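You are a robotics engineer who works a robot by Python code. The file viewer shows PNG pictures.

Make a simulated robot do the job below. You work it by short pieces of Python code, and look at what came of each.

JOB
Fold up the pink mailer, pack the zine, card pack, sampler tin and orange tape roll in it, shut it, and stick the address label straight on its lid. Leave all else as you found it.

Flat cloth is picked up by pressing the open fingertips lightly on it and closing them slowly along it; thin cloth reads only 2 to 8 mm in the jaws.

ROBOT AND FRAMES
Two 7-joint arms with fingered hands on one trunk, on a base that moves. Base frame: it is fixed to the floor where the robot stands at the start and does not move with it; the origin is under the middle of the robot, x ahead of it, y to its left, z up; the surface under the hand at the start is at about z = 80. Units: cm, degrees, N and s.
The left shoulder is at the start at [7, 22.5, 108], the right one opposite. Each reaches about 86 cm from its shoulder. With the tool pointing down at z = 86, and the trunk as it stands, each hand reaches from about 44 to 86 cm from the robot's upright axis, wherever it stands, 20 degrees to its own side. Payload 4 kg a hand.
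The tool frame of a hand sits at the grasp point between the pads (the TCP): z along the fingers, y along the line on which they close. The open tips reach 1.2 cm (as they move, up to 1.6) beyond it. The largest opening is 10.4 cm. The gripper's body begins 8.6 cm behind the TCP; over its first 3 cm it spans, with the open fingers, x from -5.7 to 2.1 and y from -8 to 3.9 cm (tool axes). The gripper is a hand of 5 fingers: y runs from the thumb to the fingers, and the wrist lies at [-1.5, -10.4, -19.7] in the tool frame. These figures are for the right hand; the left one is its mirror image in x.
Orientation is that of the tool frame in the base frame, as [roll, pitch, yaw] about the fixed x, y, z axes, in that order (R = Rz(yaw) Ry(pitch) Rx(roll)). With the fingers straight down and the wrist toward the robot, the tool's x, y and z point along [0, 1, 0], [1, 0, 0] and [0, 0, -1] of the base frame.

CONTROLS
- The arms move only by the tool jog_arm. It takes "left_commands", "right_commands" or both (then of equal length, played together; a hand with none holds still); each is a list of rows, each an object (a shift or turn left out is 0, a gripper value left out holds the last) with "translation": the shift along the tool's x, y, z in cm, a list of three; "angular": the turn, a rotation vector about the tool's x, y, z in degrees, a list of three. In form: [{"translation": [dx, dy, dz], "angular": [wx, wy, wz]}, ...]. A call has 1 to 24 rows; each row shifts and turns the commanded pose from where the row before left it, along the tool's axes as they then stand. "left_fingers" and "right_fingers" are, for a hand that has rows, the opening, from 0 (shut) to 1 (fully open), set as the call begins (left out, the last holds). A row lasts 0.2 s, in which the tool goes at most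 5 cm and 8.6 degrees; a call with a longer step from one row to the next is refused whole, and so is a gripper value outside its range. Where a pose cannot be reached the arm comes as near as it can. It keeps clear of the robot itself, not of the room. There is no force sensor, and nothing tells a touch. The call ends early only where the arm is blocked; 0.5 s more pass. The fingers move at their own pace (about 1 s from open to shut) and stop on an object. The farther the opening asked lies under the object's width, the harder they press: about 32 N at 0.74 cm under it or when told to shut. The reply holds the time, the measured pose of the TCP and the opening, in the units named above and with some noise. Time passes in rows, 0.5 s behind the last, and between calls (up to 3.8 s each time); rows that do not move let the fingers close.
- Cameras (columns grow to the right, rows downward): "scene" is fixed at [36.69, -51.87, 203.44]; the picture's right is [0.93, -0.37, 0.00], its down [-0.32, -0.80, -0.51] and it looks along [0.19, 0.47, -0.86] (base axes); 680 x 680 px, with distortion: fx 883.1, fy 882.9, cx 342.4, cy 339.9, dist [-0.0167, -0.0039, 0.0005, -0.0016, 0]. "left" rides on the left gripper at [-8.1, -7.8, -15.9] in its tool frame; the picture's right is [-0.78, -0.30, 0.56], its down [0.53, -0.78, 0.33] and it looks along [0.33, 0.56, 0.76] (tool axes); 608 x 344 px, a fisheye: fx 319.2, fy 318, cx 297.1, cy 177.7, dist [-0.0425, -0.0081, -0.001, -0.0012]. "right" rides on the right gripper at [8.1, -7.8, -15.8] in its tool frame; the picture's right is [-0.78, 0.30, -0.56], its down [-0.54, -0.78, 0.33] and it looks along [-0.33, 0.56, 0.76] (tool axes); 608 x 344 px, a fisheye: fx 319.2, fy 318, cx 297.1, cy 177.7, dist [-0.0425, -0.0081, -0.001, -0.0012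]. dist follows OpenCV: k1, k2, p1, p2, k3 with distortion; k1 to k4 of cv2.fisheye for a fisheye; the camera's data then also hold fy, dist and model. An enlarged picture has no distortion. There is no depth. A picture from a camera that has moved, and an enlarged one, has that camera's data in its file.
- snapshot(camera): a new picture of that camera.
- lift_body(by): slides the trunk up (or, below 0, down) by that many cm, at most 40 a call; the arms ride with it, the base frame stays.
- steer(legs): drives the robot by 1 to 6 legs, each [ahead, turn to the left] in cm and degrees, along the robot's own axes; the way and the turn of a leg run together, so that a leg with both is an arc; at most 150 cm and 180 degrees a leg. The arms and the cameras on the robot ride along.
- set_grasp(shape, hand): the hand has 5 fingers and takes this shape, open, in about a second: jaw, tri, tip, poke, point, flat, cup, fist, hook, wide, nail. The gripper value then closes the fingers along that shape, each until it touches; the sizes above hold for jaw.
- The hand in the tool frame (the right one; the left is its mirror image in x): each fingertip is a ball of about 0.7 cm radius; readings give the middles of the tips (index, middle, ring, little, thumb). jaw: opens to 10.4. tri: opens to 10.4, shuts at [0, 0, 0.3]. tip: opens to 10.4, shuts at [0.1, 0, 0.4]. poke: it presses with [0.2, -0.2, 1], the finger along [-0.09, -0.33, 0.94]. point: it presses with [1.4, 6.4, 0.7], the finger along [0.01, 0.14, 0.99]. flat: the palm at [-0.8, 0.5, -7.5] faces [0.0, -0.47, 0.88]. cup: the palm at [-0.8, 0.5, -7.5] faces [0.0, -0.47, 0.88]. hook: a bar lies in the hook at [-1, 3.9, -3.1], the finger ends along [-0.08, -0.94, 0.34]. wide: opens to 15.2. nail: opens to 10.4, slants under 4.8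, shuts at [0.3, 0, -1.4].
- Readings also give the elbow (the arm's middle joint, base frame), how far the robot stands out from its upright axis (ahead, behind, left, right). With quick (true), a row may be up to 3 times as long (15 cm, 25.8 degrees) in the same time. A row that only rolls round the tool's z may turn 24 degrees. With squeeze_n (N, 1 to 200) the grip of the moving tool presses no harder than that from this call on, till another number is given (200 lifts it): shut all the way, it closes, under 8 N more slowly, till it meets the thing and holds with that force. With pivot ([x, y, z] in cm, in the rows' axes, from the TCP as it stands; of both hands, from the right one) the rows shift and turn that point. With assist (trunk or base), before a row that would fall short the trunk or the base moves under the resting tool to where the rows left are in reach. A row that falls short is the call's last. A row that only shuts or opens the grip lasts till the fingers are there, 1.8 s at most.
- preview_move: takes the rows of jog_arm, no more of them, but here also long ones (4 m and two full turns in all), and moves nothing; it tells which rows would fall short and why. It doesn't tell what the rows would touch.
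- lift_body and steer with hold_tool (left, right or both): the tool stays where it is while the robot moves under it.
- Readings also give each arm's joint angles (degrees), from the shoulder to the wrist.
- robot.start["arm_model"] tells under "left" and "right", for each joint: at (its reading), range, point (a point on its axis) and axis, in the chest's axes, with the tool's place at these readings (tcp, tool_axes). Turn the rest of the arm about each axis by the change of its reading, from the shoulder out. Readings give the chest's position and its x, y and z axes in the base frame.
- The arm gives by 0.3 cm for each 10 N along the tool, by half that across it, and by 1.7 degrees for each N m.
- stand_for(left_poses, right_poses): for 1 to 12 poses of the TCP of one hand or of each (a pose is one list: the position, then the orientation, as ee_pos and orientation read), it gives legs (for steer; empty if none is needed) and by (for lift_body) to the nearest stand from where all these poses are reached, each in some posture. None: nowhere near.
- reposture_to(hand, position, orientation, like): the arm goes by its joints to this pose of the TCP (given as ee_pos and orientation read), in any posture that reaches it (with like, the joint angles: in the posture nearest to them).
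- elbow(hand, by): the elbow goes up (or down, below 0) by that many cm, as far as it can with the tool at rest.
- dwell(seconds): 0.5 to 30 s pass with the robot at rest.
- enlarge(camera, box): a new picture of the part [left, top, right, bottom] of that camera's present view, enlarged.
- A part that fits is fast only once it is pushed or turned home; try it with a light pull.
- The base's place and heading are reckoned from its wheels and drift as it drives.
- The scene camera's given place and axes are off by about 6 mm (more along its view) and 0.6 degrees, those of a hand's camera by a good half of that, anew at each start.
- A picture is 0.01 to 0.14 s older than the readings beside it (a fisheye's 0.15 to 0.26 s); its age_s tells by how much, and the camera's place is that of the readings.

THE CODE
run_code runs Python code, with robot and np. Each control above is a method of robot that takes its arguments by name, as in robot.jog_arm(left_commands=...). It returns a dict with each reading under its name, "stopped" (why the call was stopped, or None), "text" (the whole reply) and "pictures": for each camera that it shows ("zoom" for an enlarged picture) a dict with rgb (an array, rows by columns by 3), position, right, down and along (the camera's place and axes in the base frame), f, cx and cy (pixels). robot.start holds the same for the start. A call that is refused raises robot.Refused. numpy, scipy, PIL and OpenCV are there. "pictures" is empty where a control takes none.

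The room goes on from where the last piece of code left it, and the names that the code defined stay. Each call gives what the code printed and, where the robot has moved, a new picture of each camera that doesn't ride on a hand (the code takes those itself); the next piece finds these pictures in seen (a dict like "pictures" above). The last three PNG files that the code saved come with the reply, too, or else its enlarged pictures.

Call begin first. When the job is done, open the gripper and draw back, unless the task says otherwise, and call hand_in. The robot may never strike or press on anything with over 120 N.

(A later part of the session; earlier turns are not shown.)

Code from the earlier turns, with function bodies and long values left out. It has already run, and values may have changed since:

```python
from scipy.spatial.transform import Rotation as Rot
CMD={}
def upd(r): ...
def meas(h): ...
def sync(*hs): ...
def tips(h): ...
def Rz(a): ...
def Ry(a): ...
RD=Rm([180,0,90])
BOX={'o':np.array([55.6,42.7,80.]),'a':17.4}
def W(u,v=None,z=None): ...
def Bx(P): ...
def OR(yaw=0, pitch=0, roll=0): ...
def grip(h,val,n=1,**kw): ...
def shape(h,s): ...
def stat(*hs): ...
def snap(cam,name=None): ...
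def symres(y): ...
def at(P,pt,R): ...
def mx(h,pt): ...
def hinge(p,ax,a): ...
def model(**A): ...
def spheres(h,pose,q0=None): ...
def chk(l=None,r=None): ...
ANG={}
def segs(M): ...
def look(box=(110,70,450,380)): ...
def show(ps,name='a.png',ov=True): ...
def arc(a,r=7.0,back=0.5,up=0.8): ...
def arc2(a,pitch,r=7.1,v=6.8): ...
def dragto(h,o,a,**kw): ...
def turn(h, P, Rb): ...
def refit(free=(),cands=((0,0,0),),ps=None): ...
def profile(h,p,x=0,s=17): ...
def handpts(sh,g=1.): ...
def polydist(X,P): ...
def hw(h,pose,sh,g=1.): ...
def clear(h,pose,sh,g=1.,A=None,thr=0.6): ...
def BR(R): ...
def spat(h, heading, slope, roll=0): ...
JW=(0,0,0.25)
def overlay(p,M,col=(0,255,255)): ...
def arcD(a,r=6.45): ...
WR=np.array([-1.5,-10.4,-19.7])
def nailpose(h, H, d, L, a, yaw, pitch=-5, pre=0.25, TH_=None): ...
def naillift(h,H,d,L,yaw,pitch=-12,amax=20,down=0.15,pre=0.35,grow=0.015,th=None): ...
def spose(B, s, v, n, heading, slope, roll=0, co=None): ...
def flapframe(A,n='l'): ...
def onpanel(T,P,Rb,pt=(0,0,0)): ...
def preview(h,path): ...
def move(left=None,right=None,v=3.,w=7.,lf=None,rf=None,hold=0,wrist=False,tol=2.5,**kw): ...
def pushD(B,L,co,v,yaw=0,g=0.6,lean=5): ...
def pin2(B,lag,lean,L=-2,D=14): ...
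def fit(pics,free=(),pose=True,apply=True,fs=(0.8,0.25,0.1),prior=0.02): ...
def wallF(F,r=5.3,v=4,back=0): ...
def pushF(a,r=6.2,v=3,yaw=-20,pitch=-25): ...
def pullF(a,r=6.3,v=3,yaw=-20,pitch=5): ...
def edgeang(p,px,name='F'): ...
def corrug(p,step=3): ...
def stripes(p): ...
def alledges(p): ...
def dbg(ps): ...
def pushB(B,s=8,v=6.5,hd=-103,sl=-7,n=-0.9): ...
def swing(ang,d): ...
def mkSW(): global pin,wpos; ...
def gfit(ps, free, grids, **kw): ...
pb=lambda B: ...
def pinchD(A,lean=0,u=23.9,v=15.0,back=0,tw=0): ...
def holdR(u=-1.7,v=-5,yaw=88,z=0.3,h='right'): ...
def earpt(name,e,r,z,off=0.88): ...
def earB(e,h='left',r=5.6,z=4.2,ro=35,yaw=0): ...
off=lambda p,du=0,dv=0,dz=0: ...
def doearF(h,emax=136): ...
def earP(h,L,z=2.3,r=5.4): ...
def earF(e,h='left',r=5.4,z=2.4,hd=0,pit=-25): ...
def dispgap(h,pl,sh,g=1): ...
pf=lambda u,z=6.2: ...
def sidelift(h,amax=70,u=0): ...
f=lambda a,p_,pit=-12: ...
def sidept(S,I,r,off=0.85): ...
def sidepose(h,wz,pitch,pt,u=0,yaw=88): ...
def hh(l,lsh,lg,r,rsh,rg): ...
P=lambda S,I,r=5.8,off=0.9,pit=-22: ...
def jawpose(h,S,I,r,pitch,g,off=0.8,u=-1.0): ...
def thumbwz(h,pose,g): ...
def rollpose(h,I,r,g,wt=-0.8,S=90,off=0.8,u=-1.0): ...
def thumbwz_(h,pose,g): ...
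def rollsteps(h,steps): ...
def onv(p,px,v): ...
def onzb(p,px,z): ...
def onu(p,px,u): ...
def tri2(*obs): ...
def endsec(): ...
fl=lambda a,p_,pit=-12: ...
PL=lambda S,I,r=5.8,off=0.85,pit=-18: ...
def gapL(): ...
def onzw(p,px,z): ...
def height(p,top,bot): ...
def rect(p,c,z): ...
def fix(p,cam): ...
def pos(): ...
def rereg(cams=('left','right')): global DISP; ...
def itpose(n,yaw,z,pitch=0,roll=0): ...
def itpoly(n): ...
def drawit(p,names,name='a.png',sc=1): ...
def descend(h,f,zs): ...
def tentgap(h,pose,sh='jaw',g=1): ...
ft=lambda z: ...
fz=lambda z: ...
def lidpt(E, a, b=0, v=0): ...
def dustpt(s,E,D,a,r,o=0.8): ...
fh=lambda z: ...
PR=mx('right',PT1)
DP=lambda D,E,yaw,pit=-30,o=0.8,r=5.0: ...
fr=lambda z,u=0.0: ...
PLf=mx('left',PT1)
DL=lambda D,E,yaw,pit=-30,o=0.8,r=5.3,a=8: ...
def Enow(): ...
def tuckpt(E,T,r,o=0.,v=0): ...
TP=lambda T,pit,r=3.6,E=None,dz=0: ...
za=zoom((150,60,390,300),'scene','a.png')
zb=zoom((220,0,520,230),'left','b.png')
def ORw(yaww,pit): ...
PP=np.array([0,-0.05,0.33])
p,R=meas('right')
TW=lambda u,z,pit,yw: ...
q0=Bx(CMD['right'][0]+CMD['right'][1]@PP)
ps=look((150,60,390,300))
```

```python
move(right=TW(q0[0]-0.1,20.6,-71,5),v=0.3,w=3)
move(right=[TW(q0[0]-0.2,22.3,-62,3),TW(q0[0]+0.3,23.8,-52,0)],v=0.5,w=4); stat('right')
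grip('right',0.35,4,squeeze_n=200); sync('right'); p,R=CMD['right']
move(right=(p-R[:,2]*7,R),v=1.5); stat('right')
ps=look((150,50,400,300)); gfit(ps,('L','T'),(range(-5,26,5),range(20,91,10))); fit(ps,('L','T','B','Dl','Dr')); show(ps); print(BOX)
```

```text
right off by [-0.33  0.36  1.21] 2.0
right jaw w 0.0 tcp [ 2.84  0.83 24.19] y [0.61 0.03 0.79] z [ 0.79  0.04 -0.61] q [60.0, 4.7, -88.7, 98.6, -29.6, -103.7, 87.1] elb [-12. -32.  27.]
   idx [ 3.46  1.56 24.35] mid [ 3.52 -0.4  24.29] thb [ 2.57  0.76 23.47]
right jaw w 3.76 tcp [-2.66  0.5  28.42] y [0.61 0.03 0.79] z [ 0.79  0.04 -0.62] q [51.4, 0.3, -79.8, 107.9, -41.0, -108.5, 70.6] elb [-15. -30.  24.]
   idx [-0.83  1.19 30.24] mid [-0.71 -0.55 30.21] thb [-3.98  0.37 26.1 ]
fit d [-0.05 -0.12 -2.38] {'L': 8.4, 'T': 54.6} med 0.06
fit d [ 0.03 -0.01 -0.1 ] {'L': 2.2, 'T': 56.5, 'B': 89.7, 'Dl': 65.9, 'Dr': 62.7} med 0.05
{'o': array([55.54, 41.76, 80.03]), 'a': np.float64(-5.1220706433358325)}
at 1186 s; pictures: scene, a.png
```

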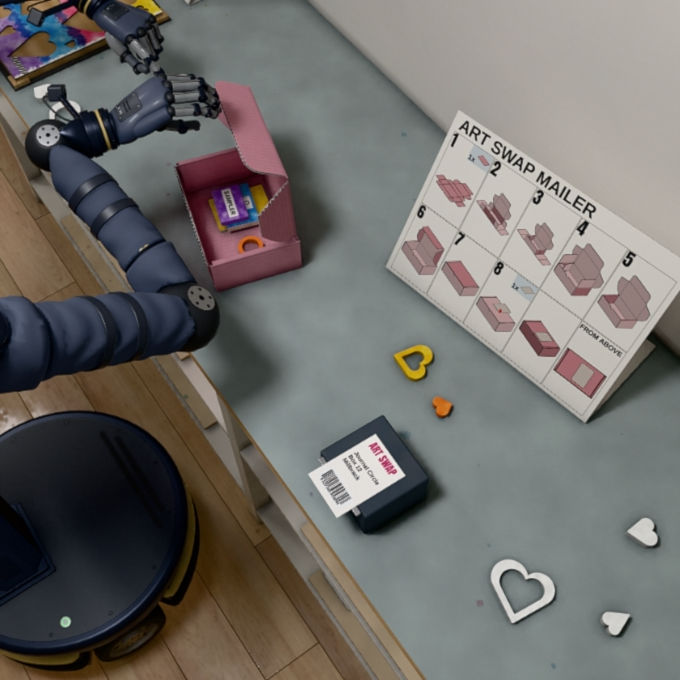

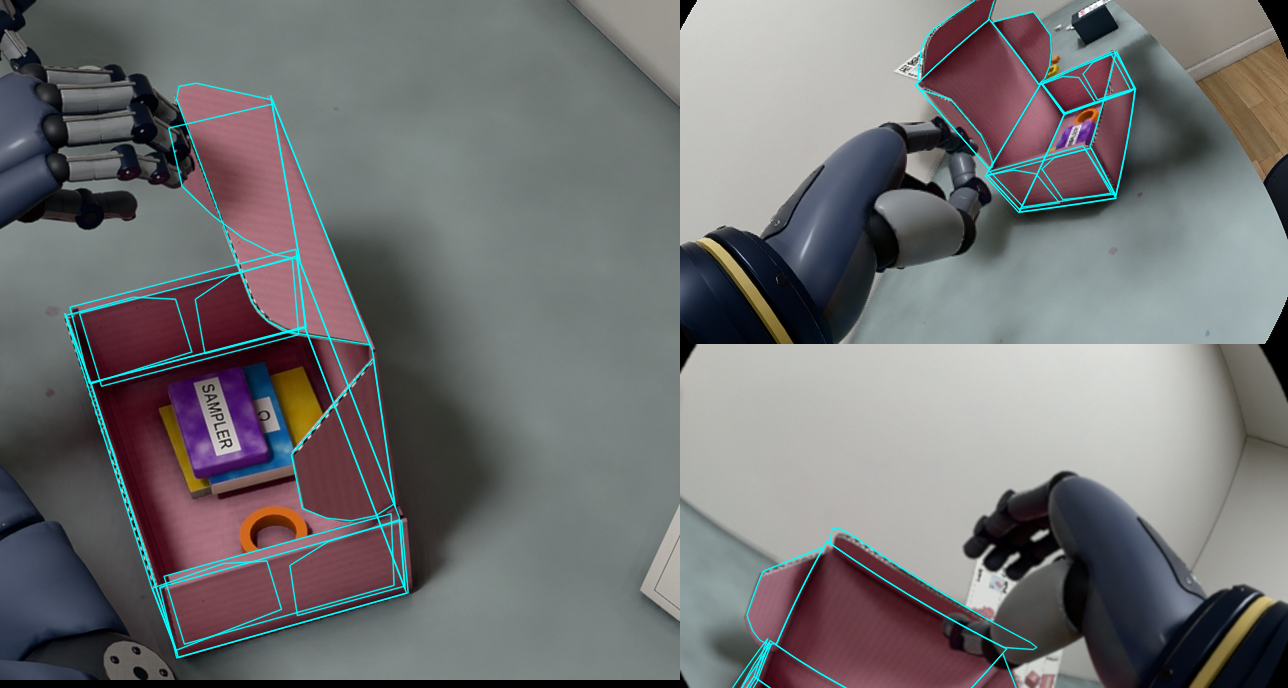

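```python
move(right=[at((-6,-6,31),JW,OR(15,-25)),at((-4,-16,28),JW,OR(55,-15)),at((0,-28,18),JW,OR(85,-20))],v=3.5); stat('right')
shape('right','point'); sync('left','right')
def sideposes(gap,o=None,a=None,z=3.2):
    o0,a0=BOX['o'].copy(),BOX['a']
    if o is not None: BOX['o']=np.array(o); BOX['a']=a
    L_=at((-5.8,12.45+gap,z),PLf,OR(-70-(BOX['a']-a0)*0.7,-25)); R_=at((5.8,-12.45-gap,z),PR,OR(88-(BOX['a']-a0)*0.7,-25))
    BOX['o'],BOX['a']=o0,a0; return L_,R_
l1,r1=sideposes(2.0); print(clear('left',l1,'point',1),clear('right',r1,'point',1),tentgap('right',r1,'point'),dispgap('right',r1,'point')); chk(l1,r1)
move(left=off(l1,0,3,7),right=off(r1,0,-3,7),v=3); move(left=l1,right=r1,v=2)
o0,a0=BOX['o'].copy(),BOX['a']; oT=np.array([54.3,40.0,80.03]); aT=11.5
seq=[sideposes(-0.05)]+[sideposes(-0.05,o0+(oT-o0)*k,a0+(aT-a0)*k) for k in (0.25,0.5,0.75,1.0)]
print(tentgap('right',seq[-1][1],'point'))
move(left=[s[0] for s in seq],right=[s[1] for s in seq],v=0.6)
l2,r2=sideposes(2.5,oT,aT); move(left=l2,right=r2,v=1.5)
BOX['o'],BOX['a']=oT.copy(),aT
ps=look((130,40,400,310)); fit(ps,('L','T','B','Dl','Dr')); show(ps); print(BOX)
```

```text
right jaw w 3.76 tcp [  0.18 -28.2   17.9 ] y [0.09 0.93 0.35] z [ 0.03  0.35 -0.94] q [13.0, 34.7, 3.9, 110.3, 85.2, -84.7, -46.5] elb [-25. -56.  18.]
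   idx [ -0.17 -25.61  18.47] mid [  1.56 -25.77  18.42] thb [  0.03 -30.55  16.62]
{} {} (5.0, 'lit') 4.6
gap 43.2 (5, 5) | L [ 49  42 -68  45 -41  74  69] 0.0 low 3.2 | R [ 22  19  -7  70  81 -74 -81] 0.0 low 3.2
right elbow low [-21.93 -46.62  15.61]
(2.9, 'litT')
left off by [-0.35 -0.06  0.24] 0.5
fit d [0.65 0.61 0.45] {'L': 1.4, 'T': 57.5, 'B': 89.5, 'Dl': 63.3, 'Dr': 64.2} med 0.04
{'o': array([54.81, 40.73, 80.03]), 'a': np.float64(11.946258246524827)}
at 1199 s; pictures: scene, a.png
```

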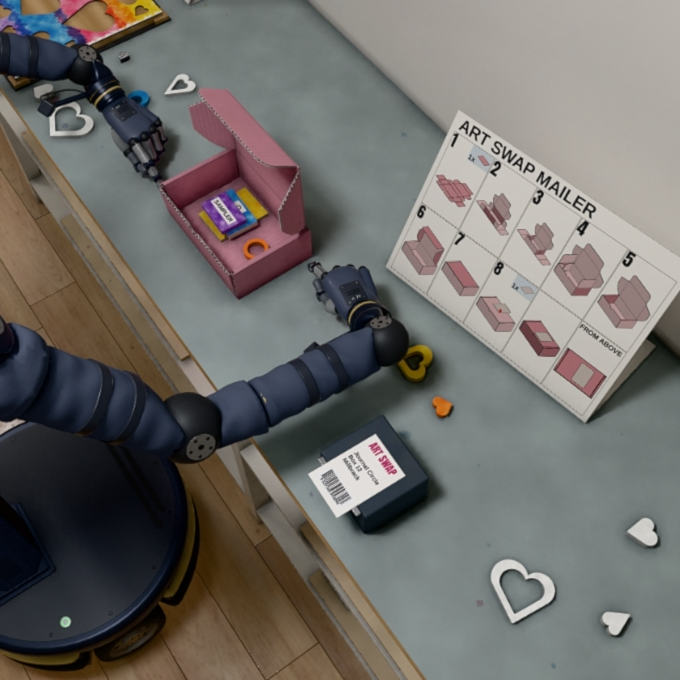

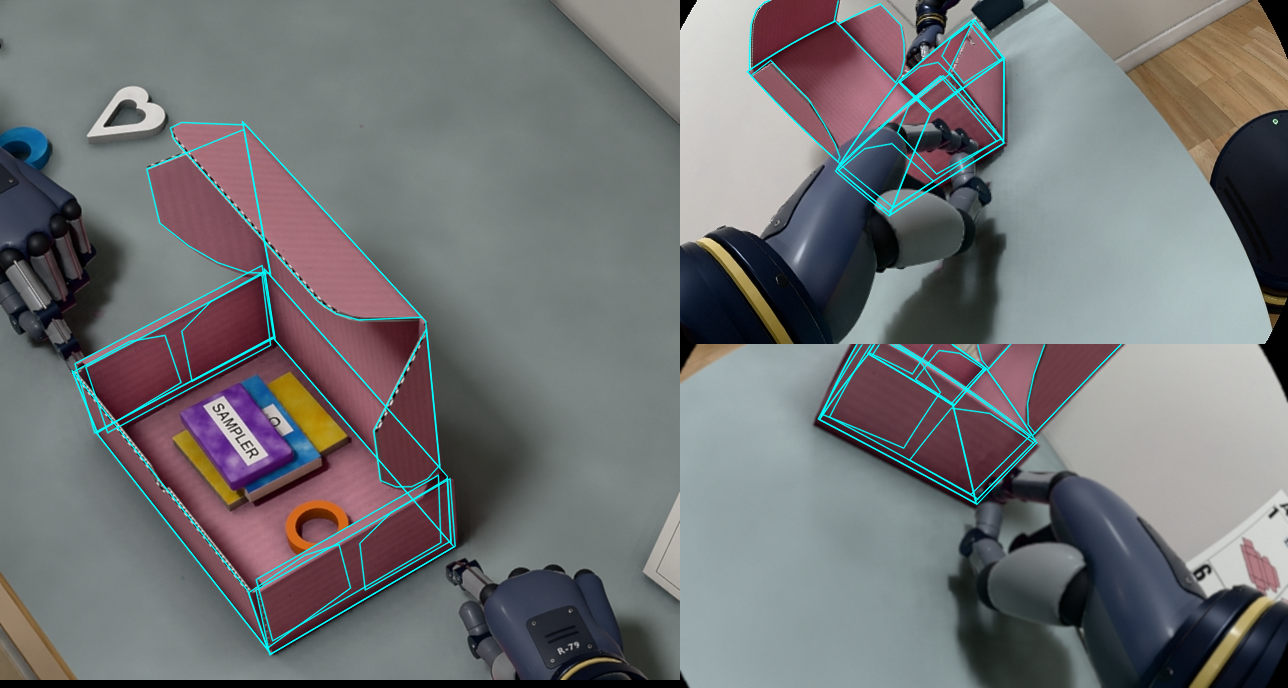

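```python
move(left=off(CMD['left'],-2,5,10),right=off(CMD['right'],-6,-3,12),v=3)
upd(robot.elbow(hand='right',by=12)); sync('left','right'); stat()
def sq(E,D,o=0.8,a=10,r=3.3,yaw=20,roll=45,pit=0):
    return at(dustpt(1,E,D,a,r,o),PLf,OR(-yaw,pit,-roll)),at(dustpt(-1,E,D,a,r,o),PR,OR(yaw,pit,roll))
for roll in (45,):
  for yaw in (20,40):
    for E,D in [(89,64),(89,94),(65,94),(48,94)]:
        l,r_=sq(E,D,yaw=yaw,roll=roll); A=dict(ANG,Dl=D,Dr=D,L=180-E-ANG['B'])
        print(yaw,E,np.round(Bx(l[0]+l[1]@mx('left',WR))),clear('left',l,'point',1,A),tentgap('right',r_,'point'),dispgap('right',r_,'point'),end=' '); chk(l,r_)
```

```text
left point w 0.0 tcp [-7.98 25.29 10.47] y [ 0.12 -0.9   0.43] z [ 0.06 -0.42 -0.9 ] q [40.6, 70.2, -61.7, 86.9, -36.2, 61.0, 81.8] elb [-37.  49.  35.]
   idx [-8.54 19.45 13.1 ] mid [-7.43 28.5  15.31] thb [-9.42 23.41 14.22]
right point w 9.58 tcp [ -1.12 -24.46  12.37] y [0.21 0.88 0.42] z [ 0.1   0.41 -0.91] q [41.4, 55.3, -51.2, 86.8, 124.2, -55.2, -76.1] elb [-33. -53.  30.]
   idx [ -1.19 -18.65  15.02] mid [ -0.93 -27.74  17.34] thb [ -2.49 -22.46  16.14]
20 89 [-6. 33. 29.] {'Dl:idx': 0.3, 'Dl:idxT': -0.2} (16.0, 'lit') 17.0 gap 37.8 (5, 5) | L [  78   65 -100   96  -43   30  170] 0.0 low 18.1 | R [ 49  54 -61 100  97 -40  21] 0.0 low 18.1
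20 89 [-6. 32. 29.] {'Dl:idx': 0.5, 'Dl:idxT': -0.1} (16.7, 'lit') 16.6 gap 34.6 (5, 5) | L [  83   64 -107   99  -40   26  170] 0.0 low 18.1 | R [ 46  52 -57 102  91 -41  26] 0.0 low 18.1
20 65 [-10.  32.  27.] {'Dl:idx': 0.5, 'Dl:idxT': -0.1} (19.5, 'lit') 15.3 gap 34.6 (5, 5) | L [  78   68 -105  105  -45   22  170] 0.0 low 15.8 | R [ 36  54 -52 108  85 -40  27] 0.0 low 15.8
20 48 [-12.  32.  25.] {'Dl:idx': 0.4, 'Dl:idxT': -0.1} (20.6, 'lit') 13.9 gap 34.6 (5, 5) | L [ 67  69 -97 106 -49  21 170] 0.0 low 13.4 | R [ 30  54 -49 110  83 -38  26] 0.0 low 13.4
40 89 [ 2. 36. 29.] {'Dl:idx': 0.4, 'Dl:idxT': -0.1} (12.9, 'lit') 17.3 gap 38.3 (5, 5) | L [ 65  54 -77  74 -45  62 155] 0.0 low 18.1 | R [ 58  46 -65  79 120 -59 -12] 0.0 low 18.1
40 89 [ 1. 34. 29.] {'Dl:idx': 0.5, 'Dl:idxT': 0.0} (13.5, 'lit') 17.5 gap 35.1 (5, 5) | L [ 65  54 -78  78 -46  59 157] 0.0 low 18.1 | R [ 58  46 -66  82 119 -57  -9] 0.0 low 18.1
40 65 [-3. 34. 27.] {'Dl:idx': 0.5, 'Dl:idxT': 0.0} (16.3, 'lit') 15.7 gap 35.1 (5, 5) | L [ 60  59 -77  86 -47  54 157] 0.0 low 15.8 | R [ 53  50 -66  90 118 -52  -9] 0.0 low 15.8
40 48 [-4. 34. 25.] {'Dl:idx': 0.4, 'Dl:idxT': 0.0} (17.3, 'lit') 13.9 gap 35.1 (5, 5) | L [ 57  61 -78  88 -46  51 154] 0.0 low 13.4 | R [ 50  51 -67  92 117 -49 -11] 0.0 low 13.4
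at 1203 s; pictures: scene
```

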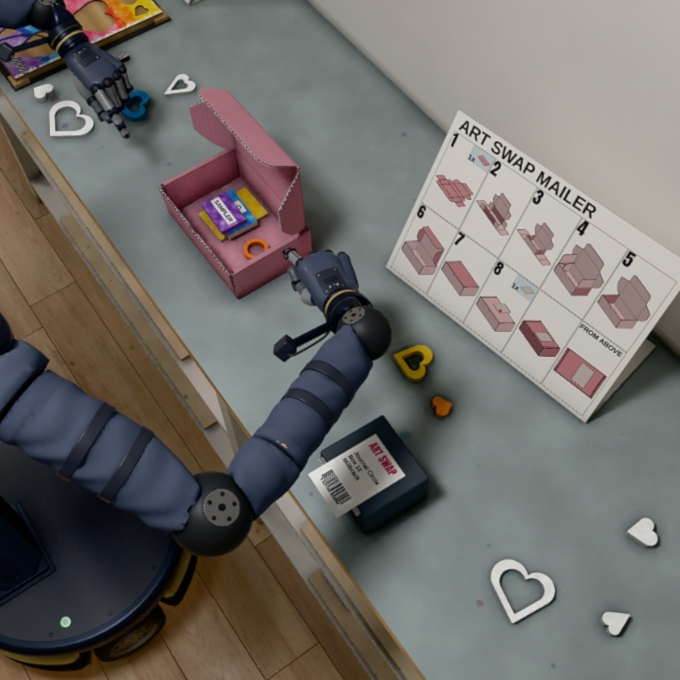

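```python
SQ=lambda E,D,o=0.8:sq(E,D,o,yaw=25,roll=38)
E0=Enow(); l,r_=SQ(E0,64,3.5)
move(left=[off(l,-2,3,1),l],right=[off(r_,-2,-3,1),r_],v=2.5); sync('left','right')
seq=[SQ(E0,64,1.0),SQ(E0,78),SQ(E0,94,0.7)]
move(left=[s[0] for s in seq],right=[s[1] for s in seq],v=0.5); stat()
ps=look((130,40,400,310)); ANG.update(Dl=90,Dr=90); fit(ps,('L','T','Dl','Dr')); show(ps); print(BOX)
```

```text
left point w 9.63 tcp [-1.41 14.73 16.58] y [ 0.91 -0.41  0.01] z [-0.25 -0.56 -0.79] q [87.0, 62.7, -108.7, 98.5, -48.9, 28.7, 173.0] elb [-30.  47.  42.]
   idx [ 3.83 11.27 17.41] mid [-0.32 18.97 20.44] thb [ 1.56 13.76 19.74]
right point w 9.58 tcp [ -1.49 -14.73  16.37] y [ 0.91  0.41 -0.  ] z [-0.26  0.56 -0.79] q [59.8, 53.5, -72.5, 101.4, 94.3, -39.2, 22.4] elb [-29. -52.  34.]
   idx [  3.77 -11.21  17.15] mid [ -0.36 -19.    20.36] thb [  1.42 -13.71  19.63]
fit d [-0.31  0.15  0.24] {'L': 2.6, 'T': 58.4, 'Dl': 93.5, 'Dr': 95.1} med 0.13
{'o': array([54.48, 40.81, 80.03]), 'a': np.float64(12.189666224199371)}
at 1208 s; pictures: scene, a.png
```

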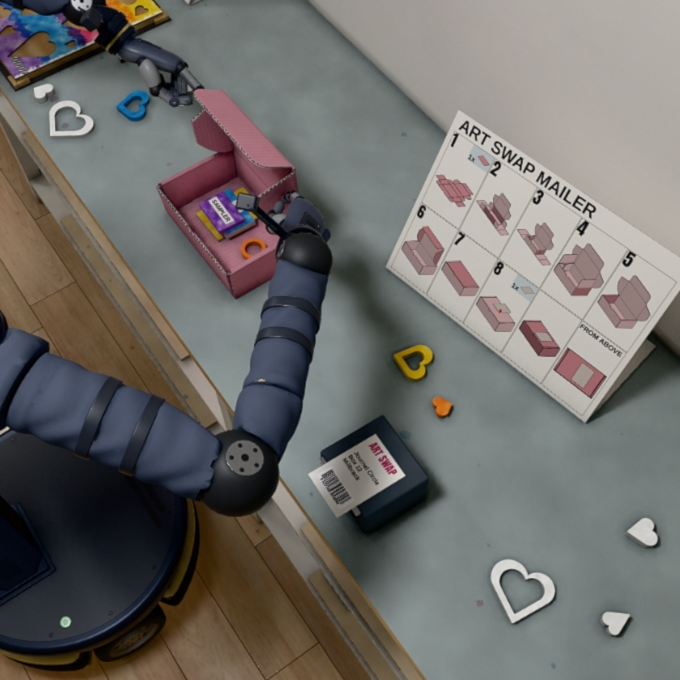

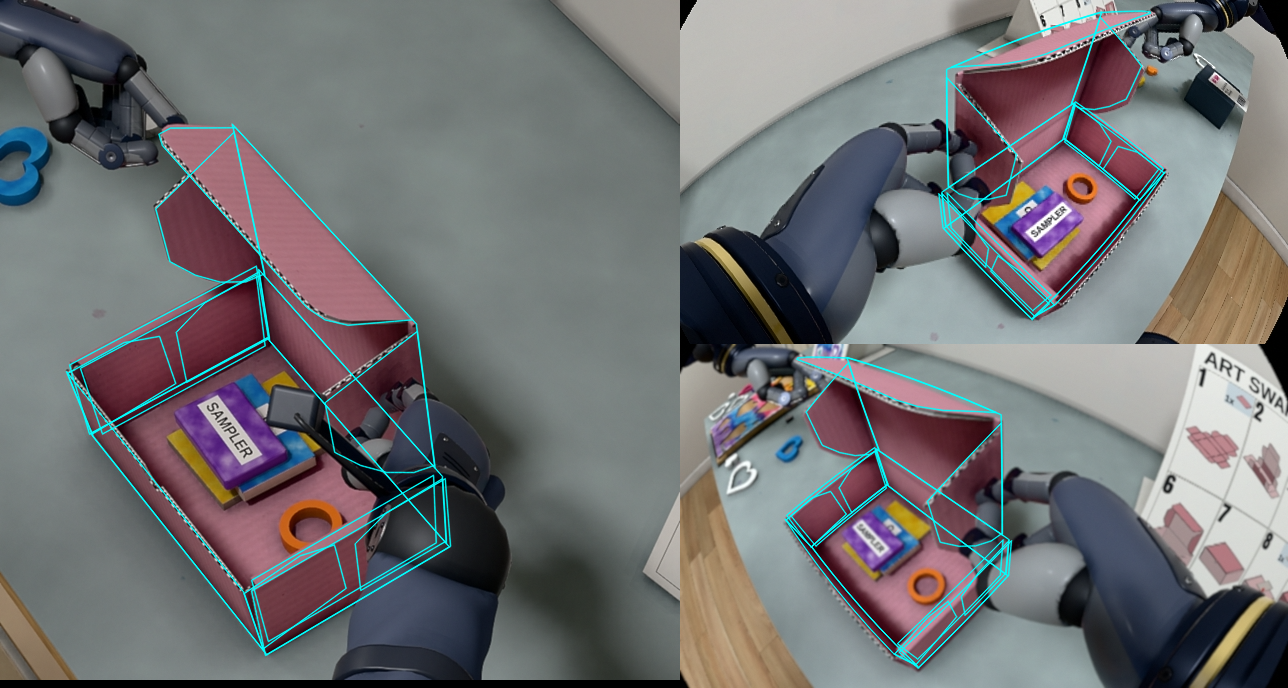

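```python
SQ2=lambda E,D=95,o=0.7,a=9.7,yaw=30:sq(E,D,o,a=a,yaw=yaw,roll=38)
seq=[SQ2(85,a=9.75,yaw=27),SQ2(80),SQ2(74),SQ2(68)]
move(left=[s[0] for s in seq],right=[s[1] for s in seq],v=0.5); stat()
ps=look((130,60,380,310)); gfit(ps,('L',),(range(0,31,4),)); fit(ps,('L','T','Dl','Dr','B')); show(ps); print(BOX,Enow())
```

```text
left point w 0.0 tcp [-4.38 15.   14.1 ] y [ 0.87 -0.49  0.  ] z [-0.3  -0.54 -0.79] q [82.1, 65.1, -106.9, 100.3, -46.6, 30.7, 164.7] elb [-30.  48.  41.]
   idx [ 0.53 10.89 14.94] mid [-2.91 19.12 17.97] thb [-1.5  13.76 17.24]
right point w 0.0 tcp [ -4.43 -14.95  14.33] y [0.87 0.49 0.  ] z [-0.3   0.54 -0.79] q [55.7, 55.1, -71.7, 103.2, 98.3, -39.2, 13.6] elb [-30. -52.  33.]
   idx [  0.54 -10.9   15.21] mid [ -2.94 -19.12  18.32] thb [ -1.63 -13.69  17.6 ]
fit d [-0.19  0.08  0.15] {'L': 6.9} med 0.13
fit d [ 0.01  0.   -0.09] {'L': -2.3, 'T': 61.6, 'Dl': 94.7, 'Dr': 95.5, 'B': 95.6} med 0.12
{'o': array([54.29, 40.85, 80.03]), 'a': np.float64(12.248441591810474)} 86.66506495162258
at 1211 s; pictures: scene, a.png
```

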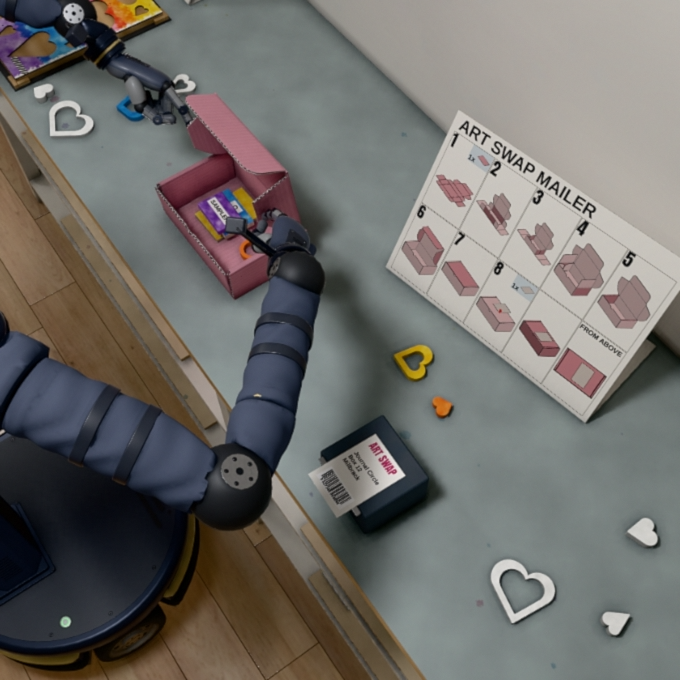

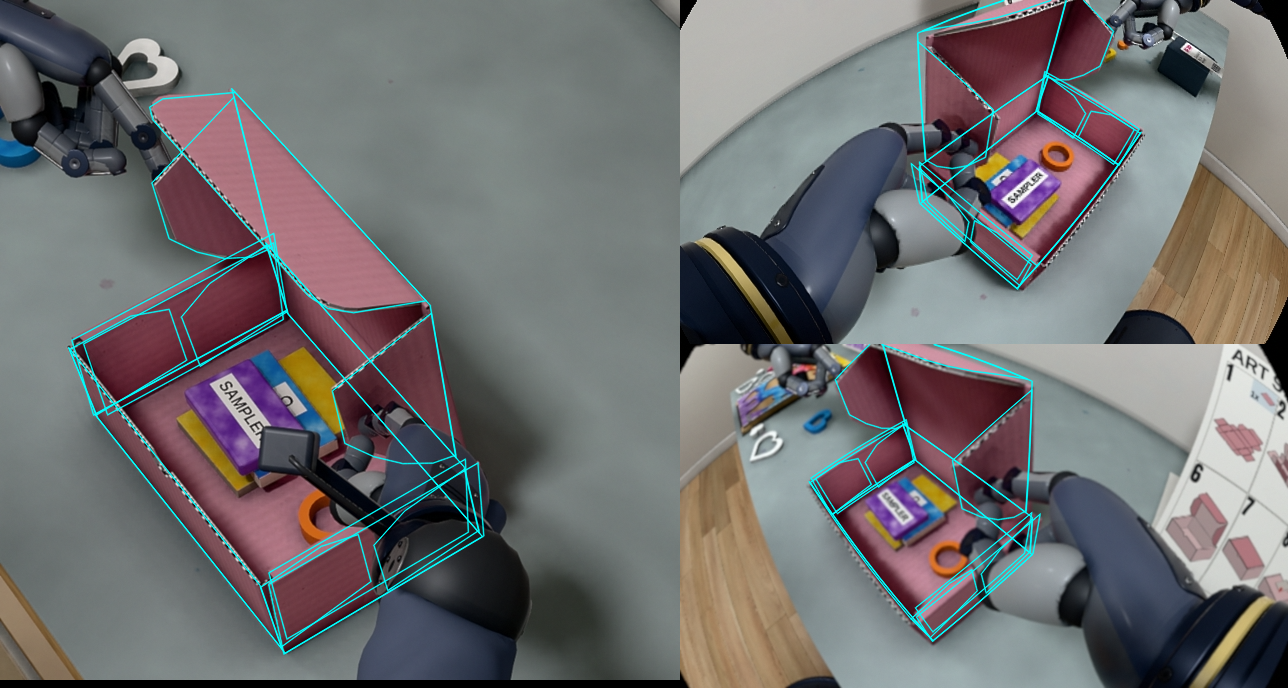

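```python
cl,cr=CMD['left'],CMD['right']
move(left=[off(cl,1,1.5,0.3),off(cl,1.5,6,1),off(cl,0,11,3)],right=[off(cr,1,-1.5,0.3),off(cr,1.5,-6,1),off(cr,0,-11,3)],v=1.2)
shape('left','tip'); shape('right','tip'); grip('left',0.33,4); grip('right',0.33,4); sync('left','right')
TT={}
for h in ('left','right'):
    p,R=meas(h); t=(tips(h)-p)@R; TT[h]=(t[0],t[4]); print(np.round(t,2))
ANG.update(B=90,L=2,Dl=64,Dr=64,T=57); ps=look((130,40,400,310)); fit(ps,('L','T','Dl','Dr','B')); show(ps); print(BOX,Enow())
def straddle(h,E,out=0.,back=0.,a=11.0,r=3.3,rho=50,D=94):
    s=1 if h=='left' else -1; ti,tt=TT[h]; d=np.linalg.norm(ti-tt); e=np.radians(E)
    ea=np.array([-np.cos(e),0,np.sin(e)]); eb=np.array([np.sin(e),0,np.cos(e)]); es=np.array([0,s,0.])
    A=dustpt(s,E,D,a,r,0.78); db=0.8+r*np.sin(np.radians(D))-0.78*np.cos(np.radians(D)); ds=np.sqrt(d*d-db*db)
    y=(db*eb-ds*es)/d; n=(ds*eb+db*es)/d; z=-n*np.cos(np.radians(rho))-ea*np.sin(np.radians(rho))
    R=Rz(BOX['a'])@np.array([np.cross(y,z),y,z]).T
    y0=(ti-tt)/d; R=R@Rot.align_vectors([[0,1,0]],[y0])[0].as_matrix()
    return (W(*(A+out*es+back*eb))-R@tt,R)
for E in (88,70,48):
    l,r_=straddle('left',E),straddle('right',E); A=dict(ANG,Dl=94,Dr=94,L=180-E-ANG['B'])
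    print(E,Bx(r_[0]+r_[1]@TT['right'][0]),clear('left',l,'tip',0.33,A),tentgap('right',r_,'tip',0.33),dispgap('right',r_,'tip',0.33)); chk(l,r_)
```

```text
[[ 0.02  2.42  0.41]
 [ 0.94 -0.41 -4.57]
 [ 2.42 -0.69 -5.48]
 [ 3.61 -0.76 -6.08]
 [-0.01 -2.55  0.34]]
[[-0.02  2.44  0.38]
 [-0.91 -0.41 -4.67]
 [-2.45 -0.69 -5.43]
 [-3.76 -0.79 -6.08]
 [-0.03 -2.42  0.31]]
fit d [-0.01  0.08 -0.15] {'L': 1.5, 'T': 57.6, 'Dl': 74.4, 'Dr': 73.6, 'B': 89.7} med 0.08
{'o': array([54.27, 40.93, 80.03]), 'a': np.float64(12.098563858413087)} 88.74213586311133
88 [ 7.9  -8.46 18.62] {'L:idx': 0.4, 'L:idxT': -0.1, 'Dl:thbT': -0.1} (10.7, 'palm') 20.3
gap 23.6 (5, 5) | L [  84   48 -100   78  -39   41  161] 0.0 low 21.5 | R [ 66  38 -72  81 105 -46   8] 0.0 low 21.5
70 [ 4.47 -8.46 18.21] {'L:idx': 0.4, 'L:idxT': -0.1, 'Dl:thbT': -0.1} (15.4, 'lit') 18.0
gap 23.6 (5, 5) | L [ 79  58 -99  97 -45  22 151] 0.0 low 21.0 | R [ 56  46 -68  99  85 -31  11] 0.0 low 21.0
48 [ 0.72 -8.46 16.31] {'L:idx': 0.4, 'L:idxT': -0.1, 'Dl:thbT': -0.1} (19.1, 'lit') 13.6
gap 23.6 (5, 5) | L [ 47  64 -73 109 -46   8 121] 0.0 low 17.0 | R [ 28  45 -48 110  62 -22   1] 0.0 low 16.9
at 1220 s; pictures: scene, a.png
```

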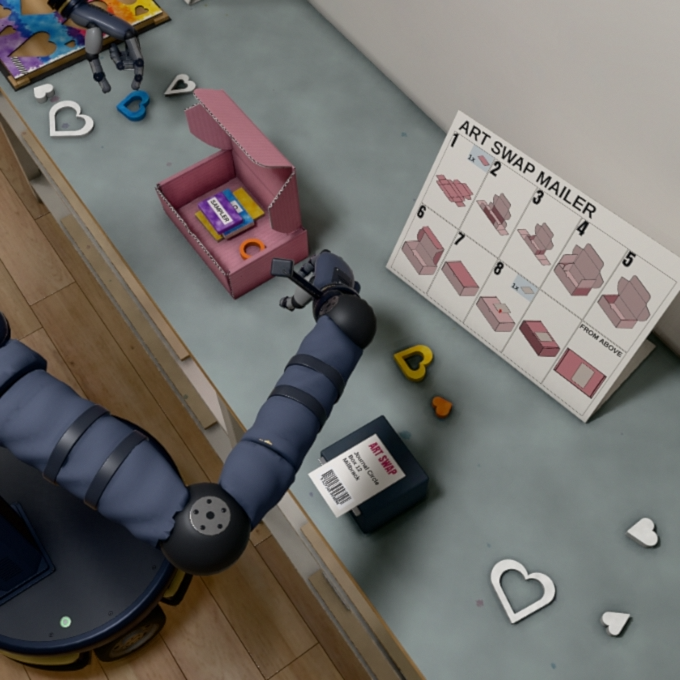

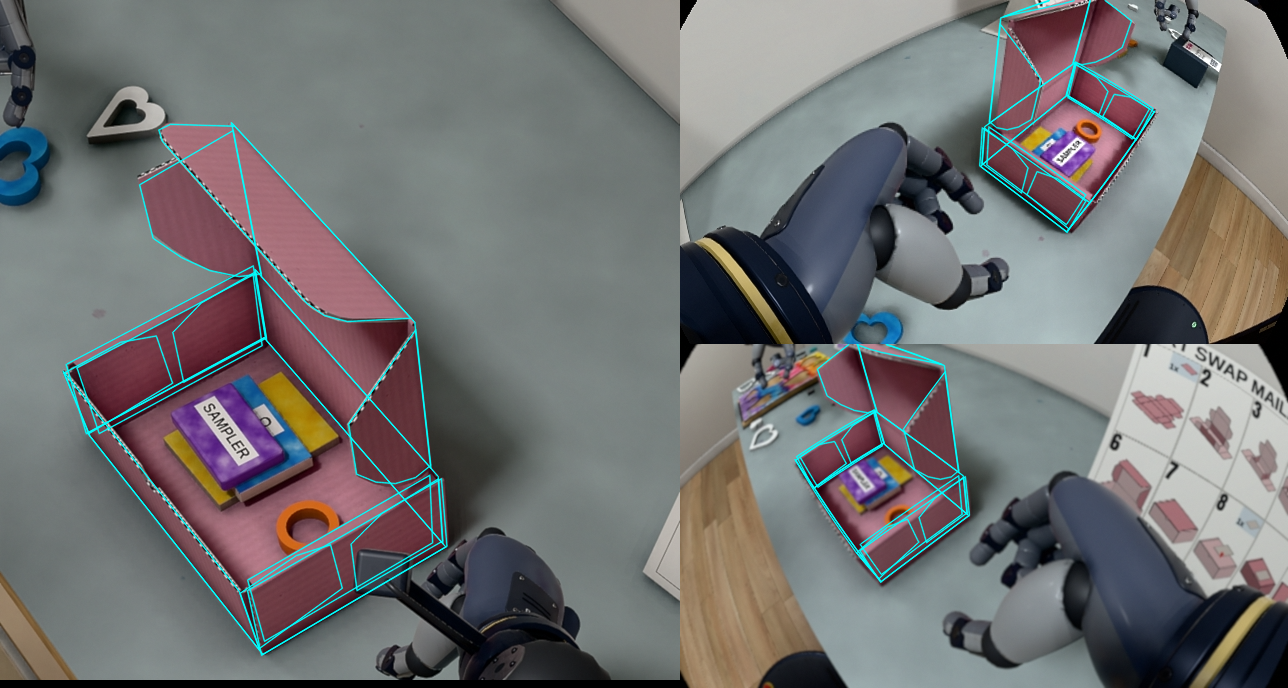

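```python
for rho in (35,42,60): chk(straddle('left',48,rho=rho),straddle('right',48,rho=rho))
E0=Enow(); ST2=lambda E,**k:(straddle('left',E,**k),straddle('right',E,**k))
seq=[ST2(E0,out=7,back=0.5),ST2(E0,out=2.2,back=0.4)]
print(clear('left',seq[1][0],'tip',0.33,thr=0.8))
move(left=[s[0] for s in seq],right=[s[1] for s in seq],v=2,hold=1)
seq=[ST2(E0,back=0.15,D=92)]
move(left=[s[0] for s in seq],right=[s[1] for s in seq],v=0.5); stat()
ps=look((130,60,380,310)); show(ps,'b.png',ov=False)
seq=[ST2(E,a=a,D=92,rho=rho) for E,a,rho in [(85,10.7,50),(80,10.55,48),(75,10.45,46),(70,10.4,44)]]
move(left=[s[0] for s in seq],right=[s[1] for s in seq],v=0.5); stat()
ps=look((130,60,380,310)); ANG.update(Dl=90,Dr=90,B=91); gfit(ps,('L',),(range(0,31,4),)); fit(ps,('L','T','Dl','Dr')); show(ps); print(BOX,Enow())
```

```text
gap 26.4 (5, 5) | L [ 47  60 -70  96 -23  28 106] 0.0 low 16.6 | R [ 34  45 -52 100 115 -25 -40] 0.0 low 16.4
gap 25.2 (5, 5) | L [ 45  62 -68 102 -31  19 110] 0.0 low 16.9 | R [ 41  50 -63 105 101 -13 -26] 0.0 low 16.7
gap 21.3 (5, 5) | L [  75   65 -108  115  -49  -13  126] 0.0 low 17.1 | R [ 18  36 -36 116  39 -33   6] 0.0 low 13.3
{'L:idxT': 0.3, 'Dl:idxT': 0.3}
left tip w 3.56 tcp [ 6.25  9.94 18.87] y [ 0.83 -0.56  0.04] z [-0.33 -0.54 -0.78] q [83.9, 46.5, -100.0, 76.3, -38.9, 43.2, 160.6] elb [-22.  41.  41.]
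   idx [ 8.13  8.38 18.63] mid [ 7.84 13.23 21.8 ] thb [ 4.04 11.28 18.4 ]
right tip w 3.5 tcp [  6.1  -10.02  18.82] y [0.86 0.52 0.03] z [-0.31  0.55 -0.77] q [65.7, 37.4, -70.4, 80.0, 105.3, -47.7, 7.0] elb [-22. -45.  33.]
   idx [ 8.07 -8.56 18.58] mid [  7.57 -13.41  21.84] thb [  3.81 -11.27  18.46]
left tip w 3.5 tcp [ 2.61  9.94 17.41] y [ 0.77 -0.56  0.3 ] z [-0.13 -0.6  -0.79] q [72.6, 56.5, -91.6, 91.2, -36.9, 29.1, 142.7] elb [-27.  45.  38.]
   idx [ 4.44  8.36 17.81] mid [ 3.46 13.47 20.38] thb [ 0.68 11.17 16.49]
right tip w 3.44 tcp [  2.6  -10.13  17.11] y [0.8  0.52 0.29] z [-0.11  0.62 -0.78] q [54.8, 45.2, -66.7, 94.3, 101.9, -31.8, -3.1] elb [-26. -49.  30.]
   idx [ 4.57 -8.53 17.56] mid [  3.35 -13.75  20.13] thb [  0.55 -11.26  16.14]
fit d [-0.25  0.08 -0.08] {'L': 15.1} med 0.10
fit d [0.   0.01 0.02] {'L': 15.1, 'T': 57.5, 'Dl': 91.8, 'Dr': 92.0} med 0.09
{'o': array([54.01, 40.97, 80.03]), 'a': np.float64(12.03852384469495)} 73.87221545555782
at 1226 s; pictures: scene, b.png, a.png
```

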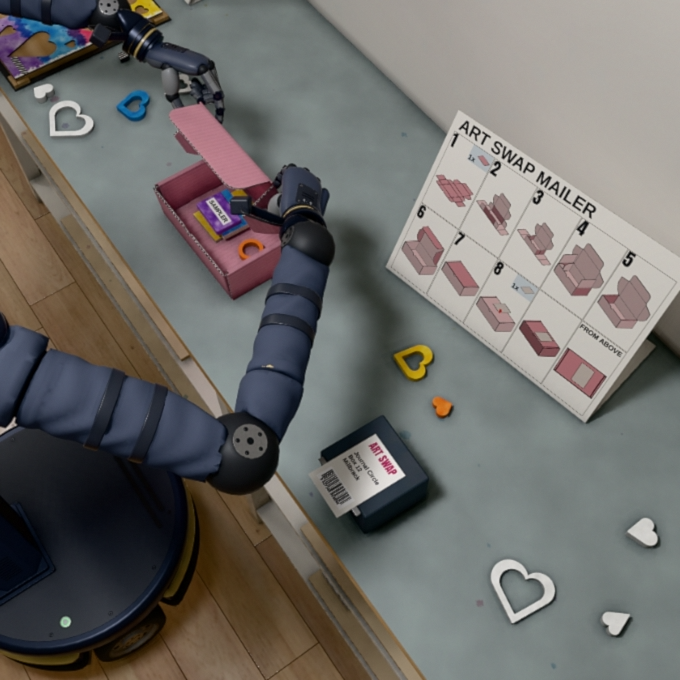

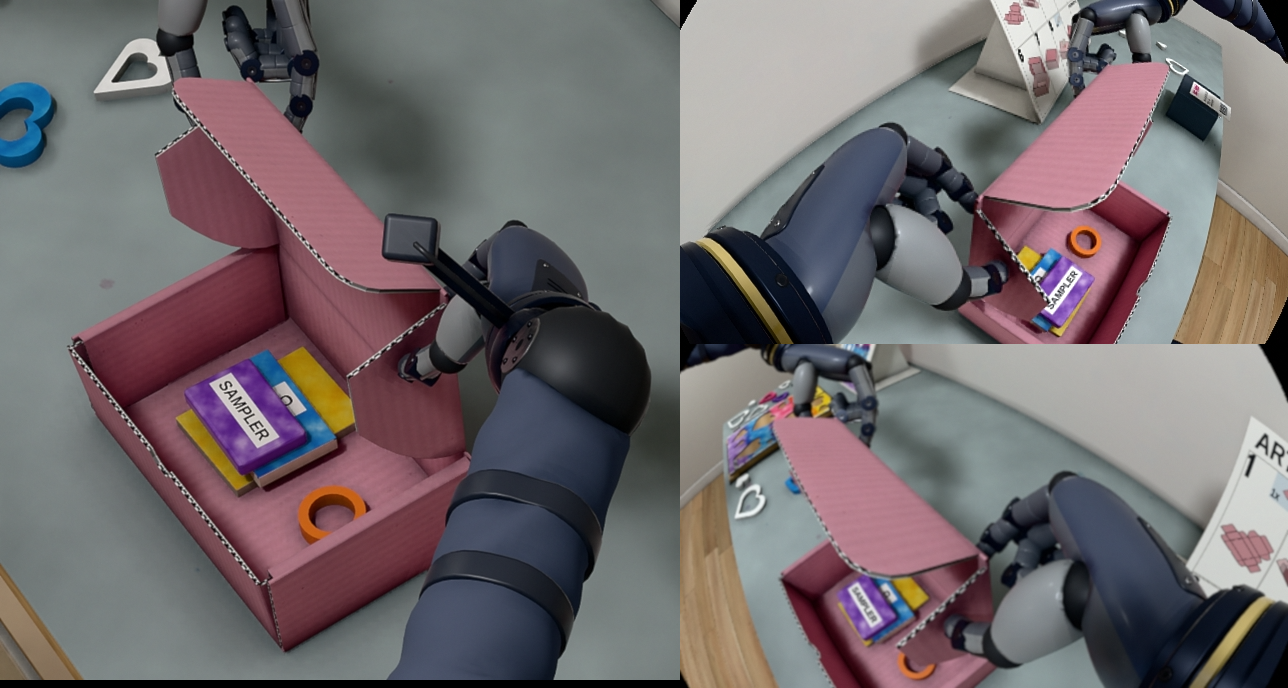

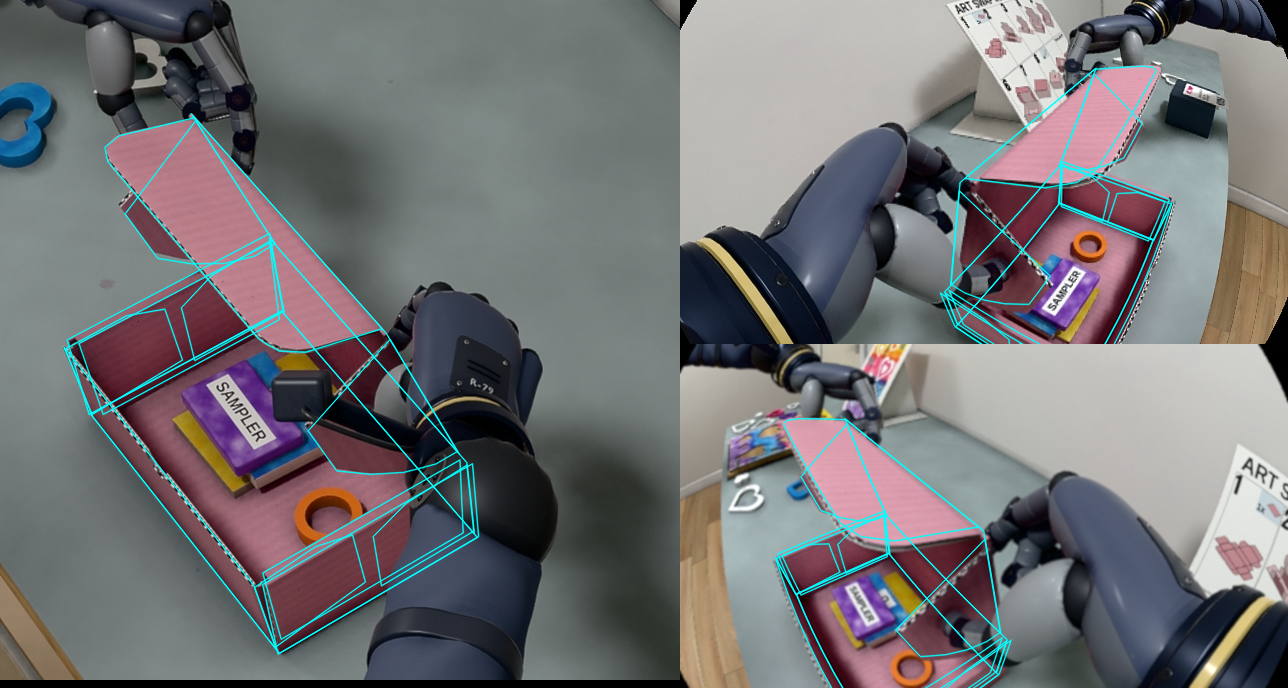

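```python
seq=[ST2(E,a=10.4,D=91,rho=rho) for E,rho in [(66,43),(60,42),(54,40),(48,38),(41,35)]]
move(left=[s[0] for s in seq],right=[s[1] for s in seq],v=0.5); stat()
ps=look((130,80,380,330)); gfit(ps,('L',),(range(20,61,4),)); fit(ps,('L','T','Dl','Dr','B')); show(ps); show(ps,'b.png',ov=False); print(BOX,Enow())
```

```text
left tip w 3.49 tcp [-1.55 10.15 13.76] y [ 0.53 -0.56  0.64] z [ 0.14 -0.68 -0.72] q [37.4, 59.4, -61.8, 97.1, -21.5, 28.0, 94.8] elb [-34.  46.  30.]
   idx [-0.19  8.53 15.  ] mid [-1.62 13.95 16.5 ] thb [-2.84 11.36 12.03]
right tip w 3.36 tcp [ -1.61 -10.21  13.68] y [0.56 0.52 0.65] z [ 0.16  0.7  -0.7 ] q [26.0, 43.6, -45.5, 100.5, 116.5, -24.9, -52.2] elb [-35. -48.  22.]
   idx [-0.24 -8.66 14.96] mid [ -1.87 -14.29  16.5 ] thb [ -2.97 -11.31  11.84]
fit d [0.29 1.22 0.1 ] {'L': 47.5} med 0.46
fit d [ 0.02 -1.01 -0.72] {'L': 34.9, 'T': 52.9, 'Dl': 99.3, 'Dr': 94.6, 'B': 99.7} med 0.17
{'o': array([54.27, 41.23, 80.03]), 'a': np.float64(11.41831297433758)} 45.4355033582515
at 1229 s; pictures: scene, a.png, b.png
```

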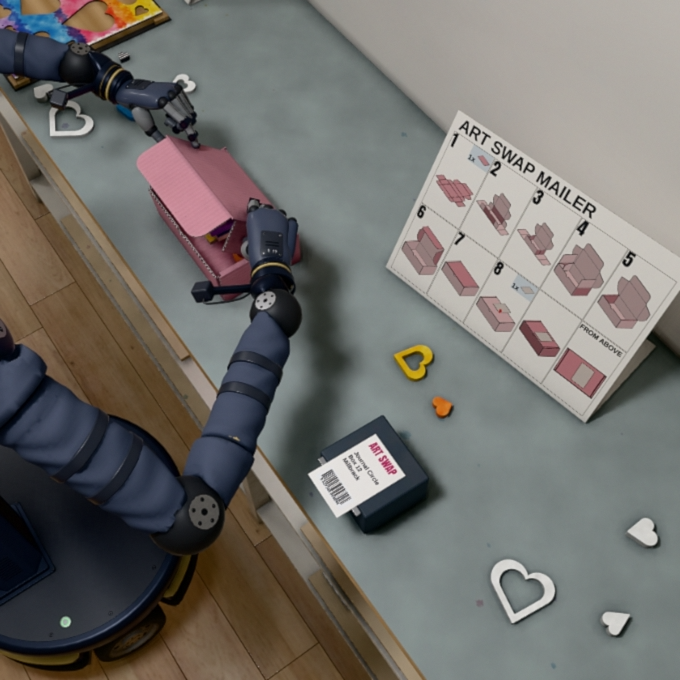

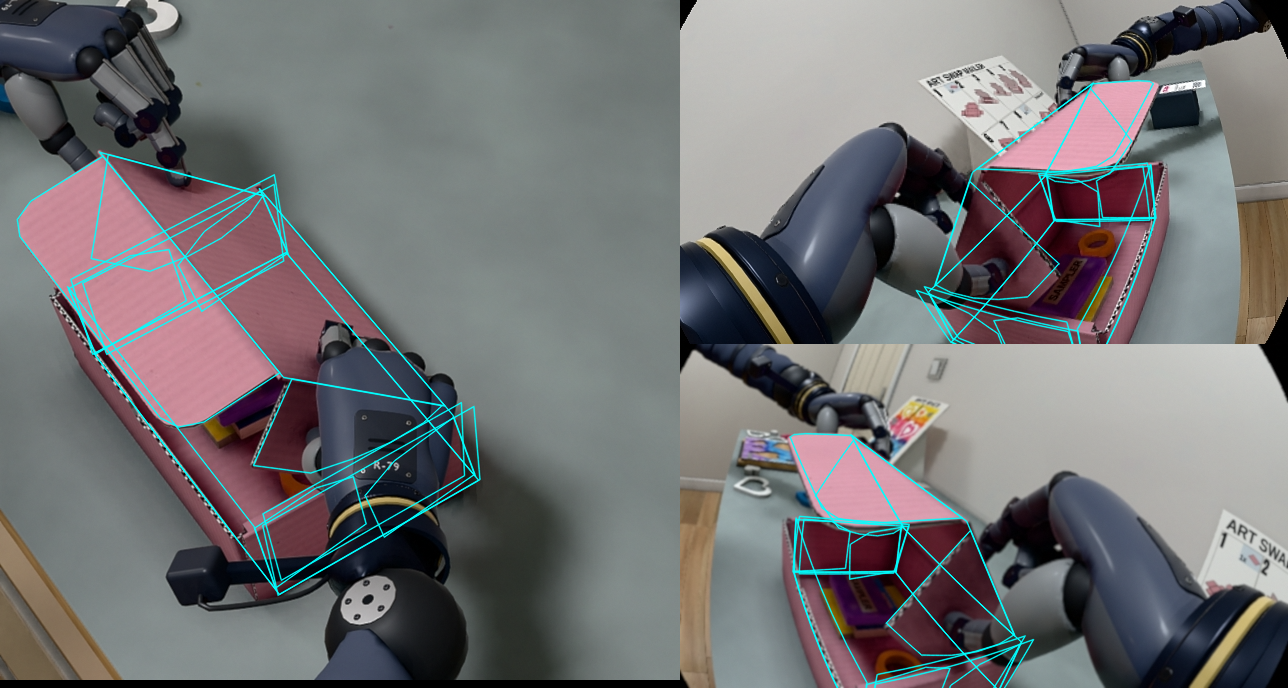

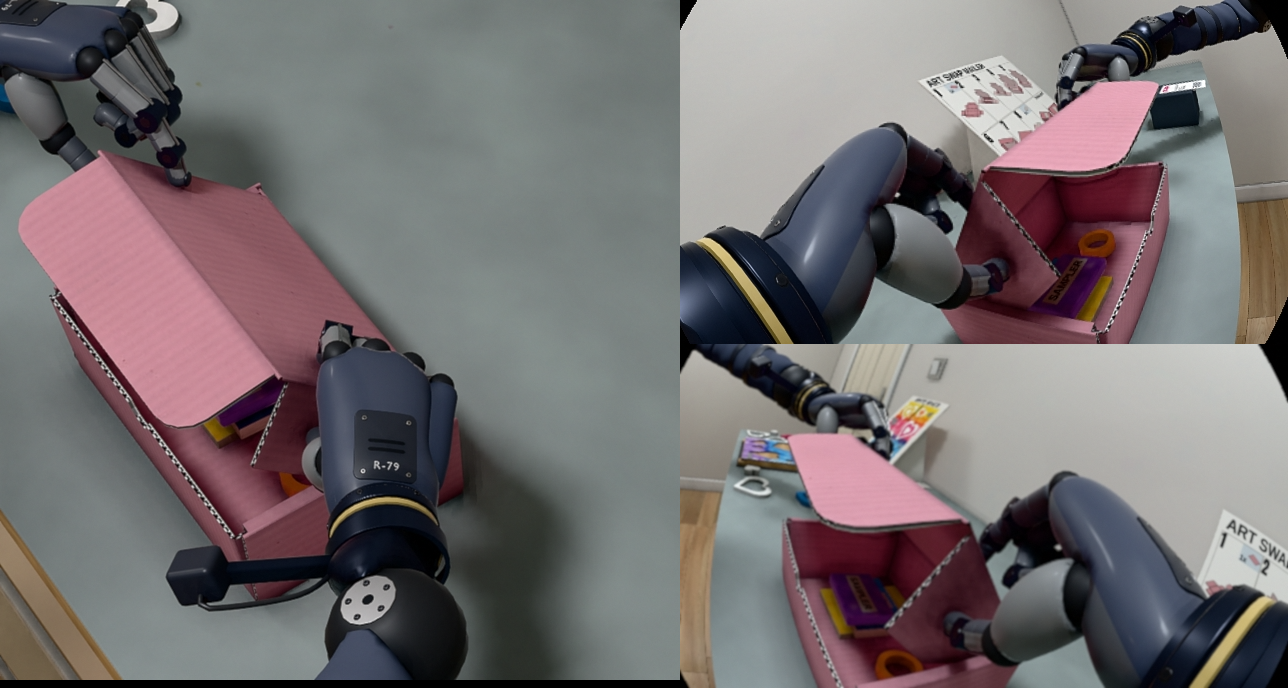

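```python
BOX['o']=np.array([52.8,40.7,80.03]); BOX['a']=12.0
ANG.update(B=90,L=43,T=57,Dl=90,Dr=90,F=86,Sl=90,Sr=90,Il=180,Ir=180)
ps=look(); show(ps,'a.png',ov=False); show(ps,'b.png')
```

```text
at 1229 s; pictures: a.png, b.png
```

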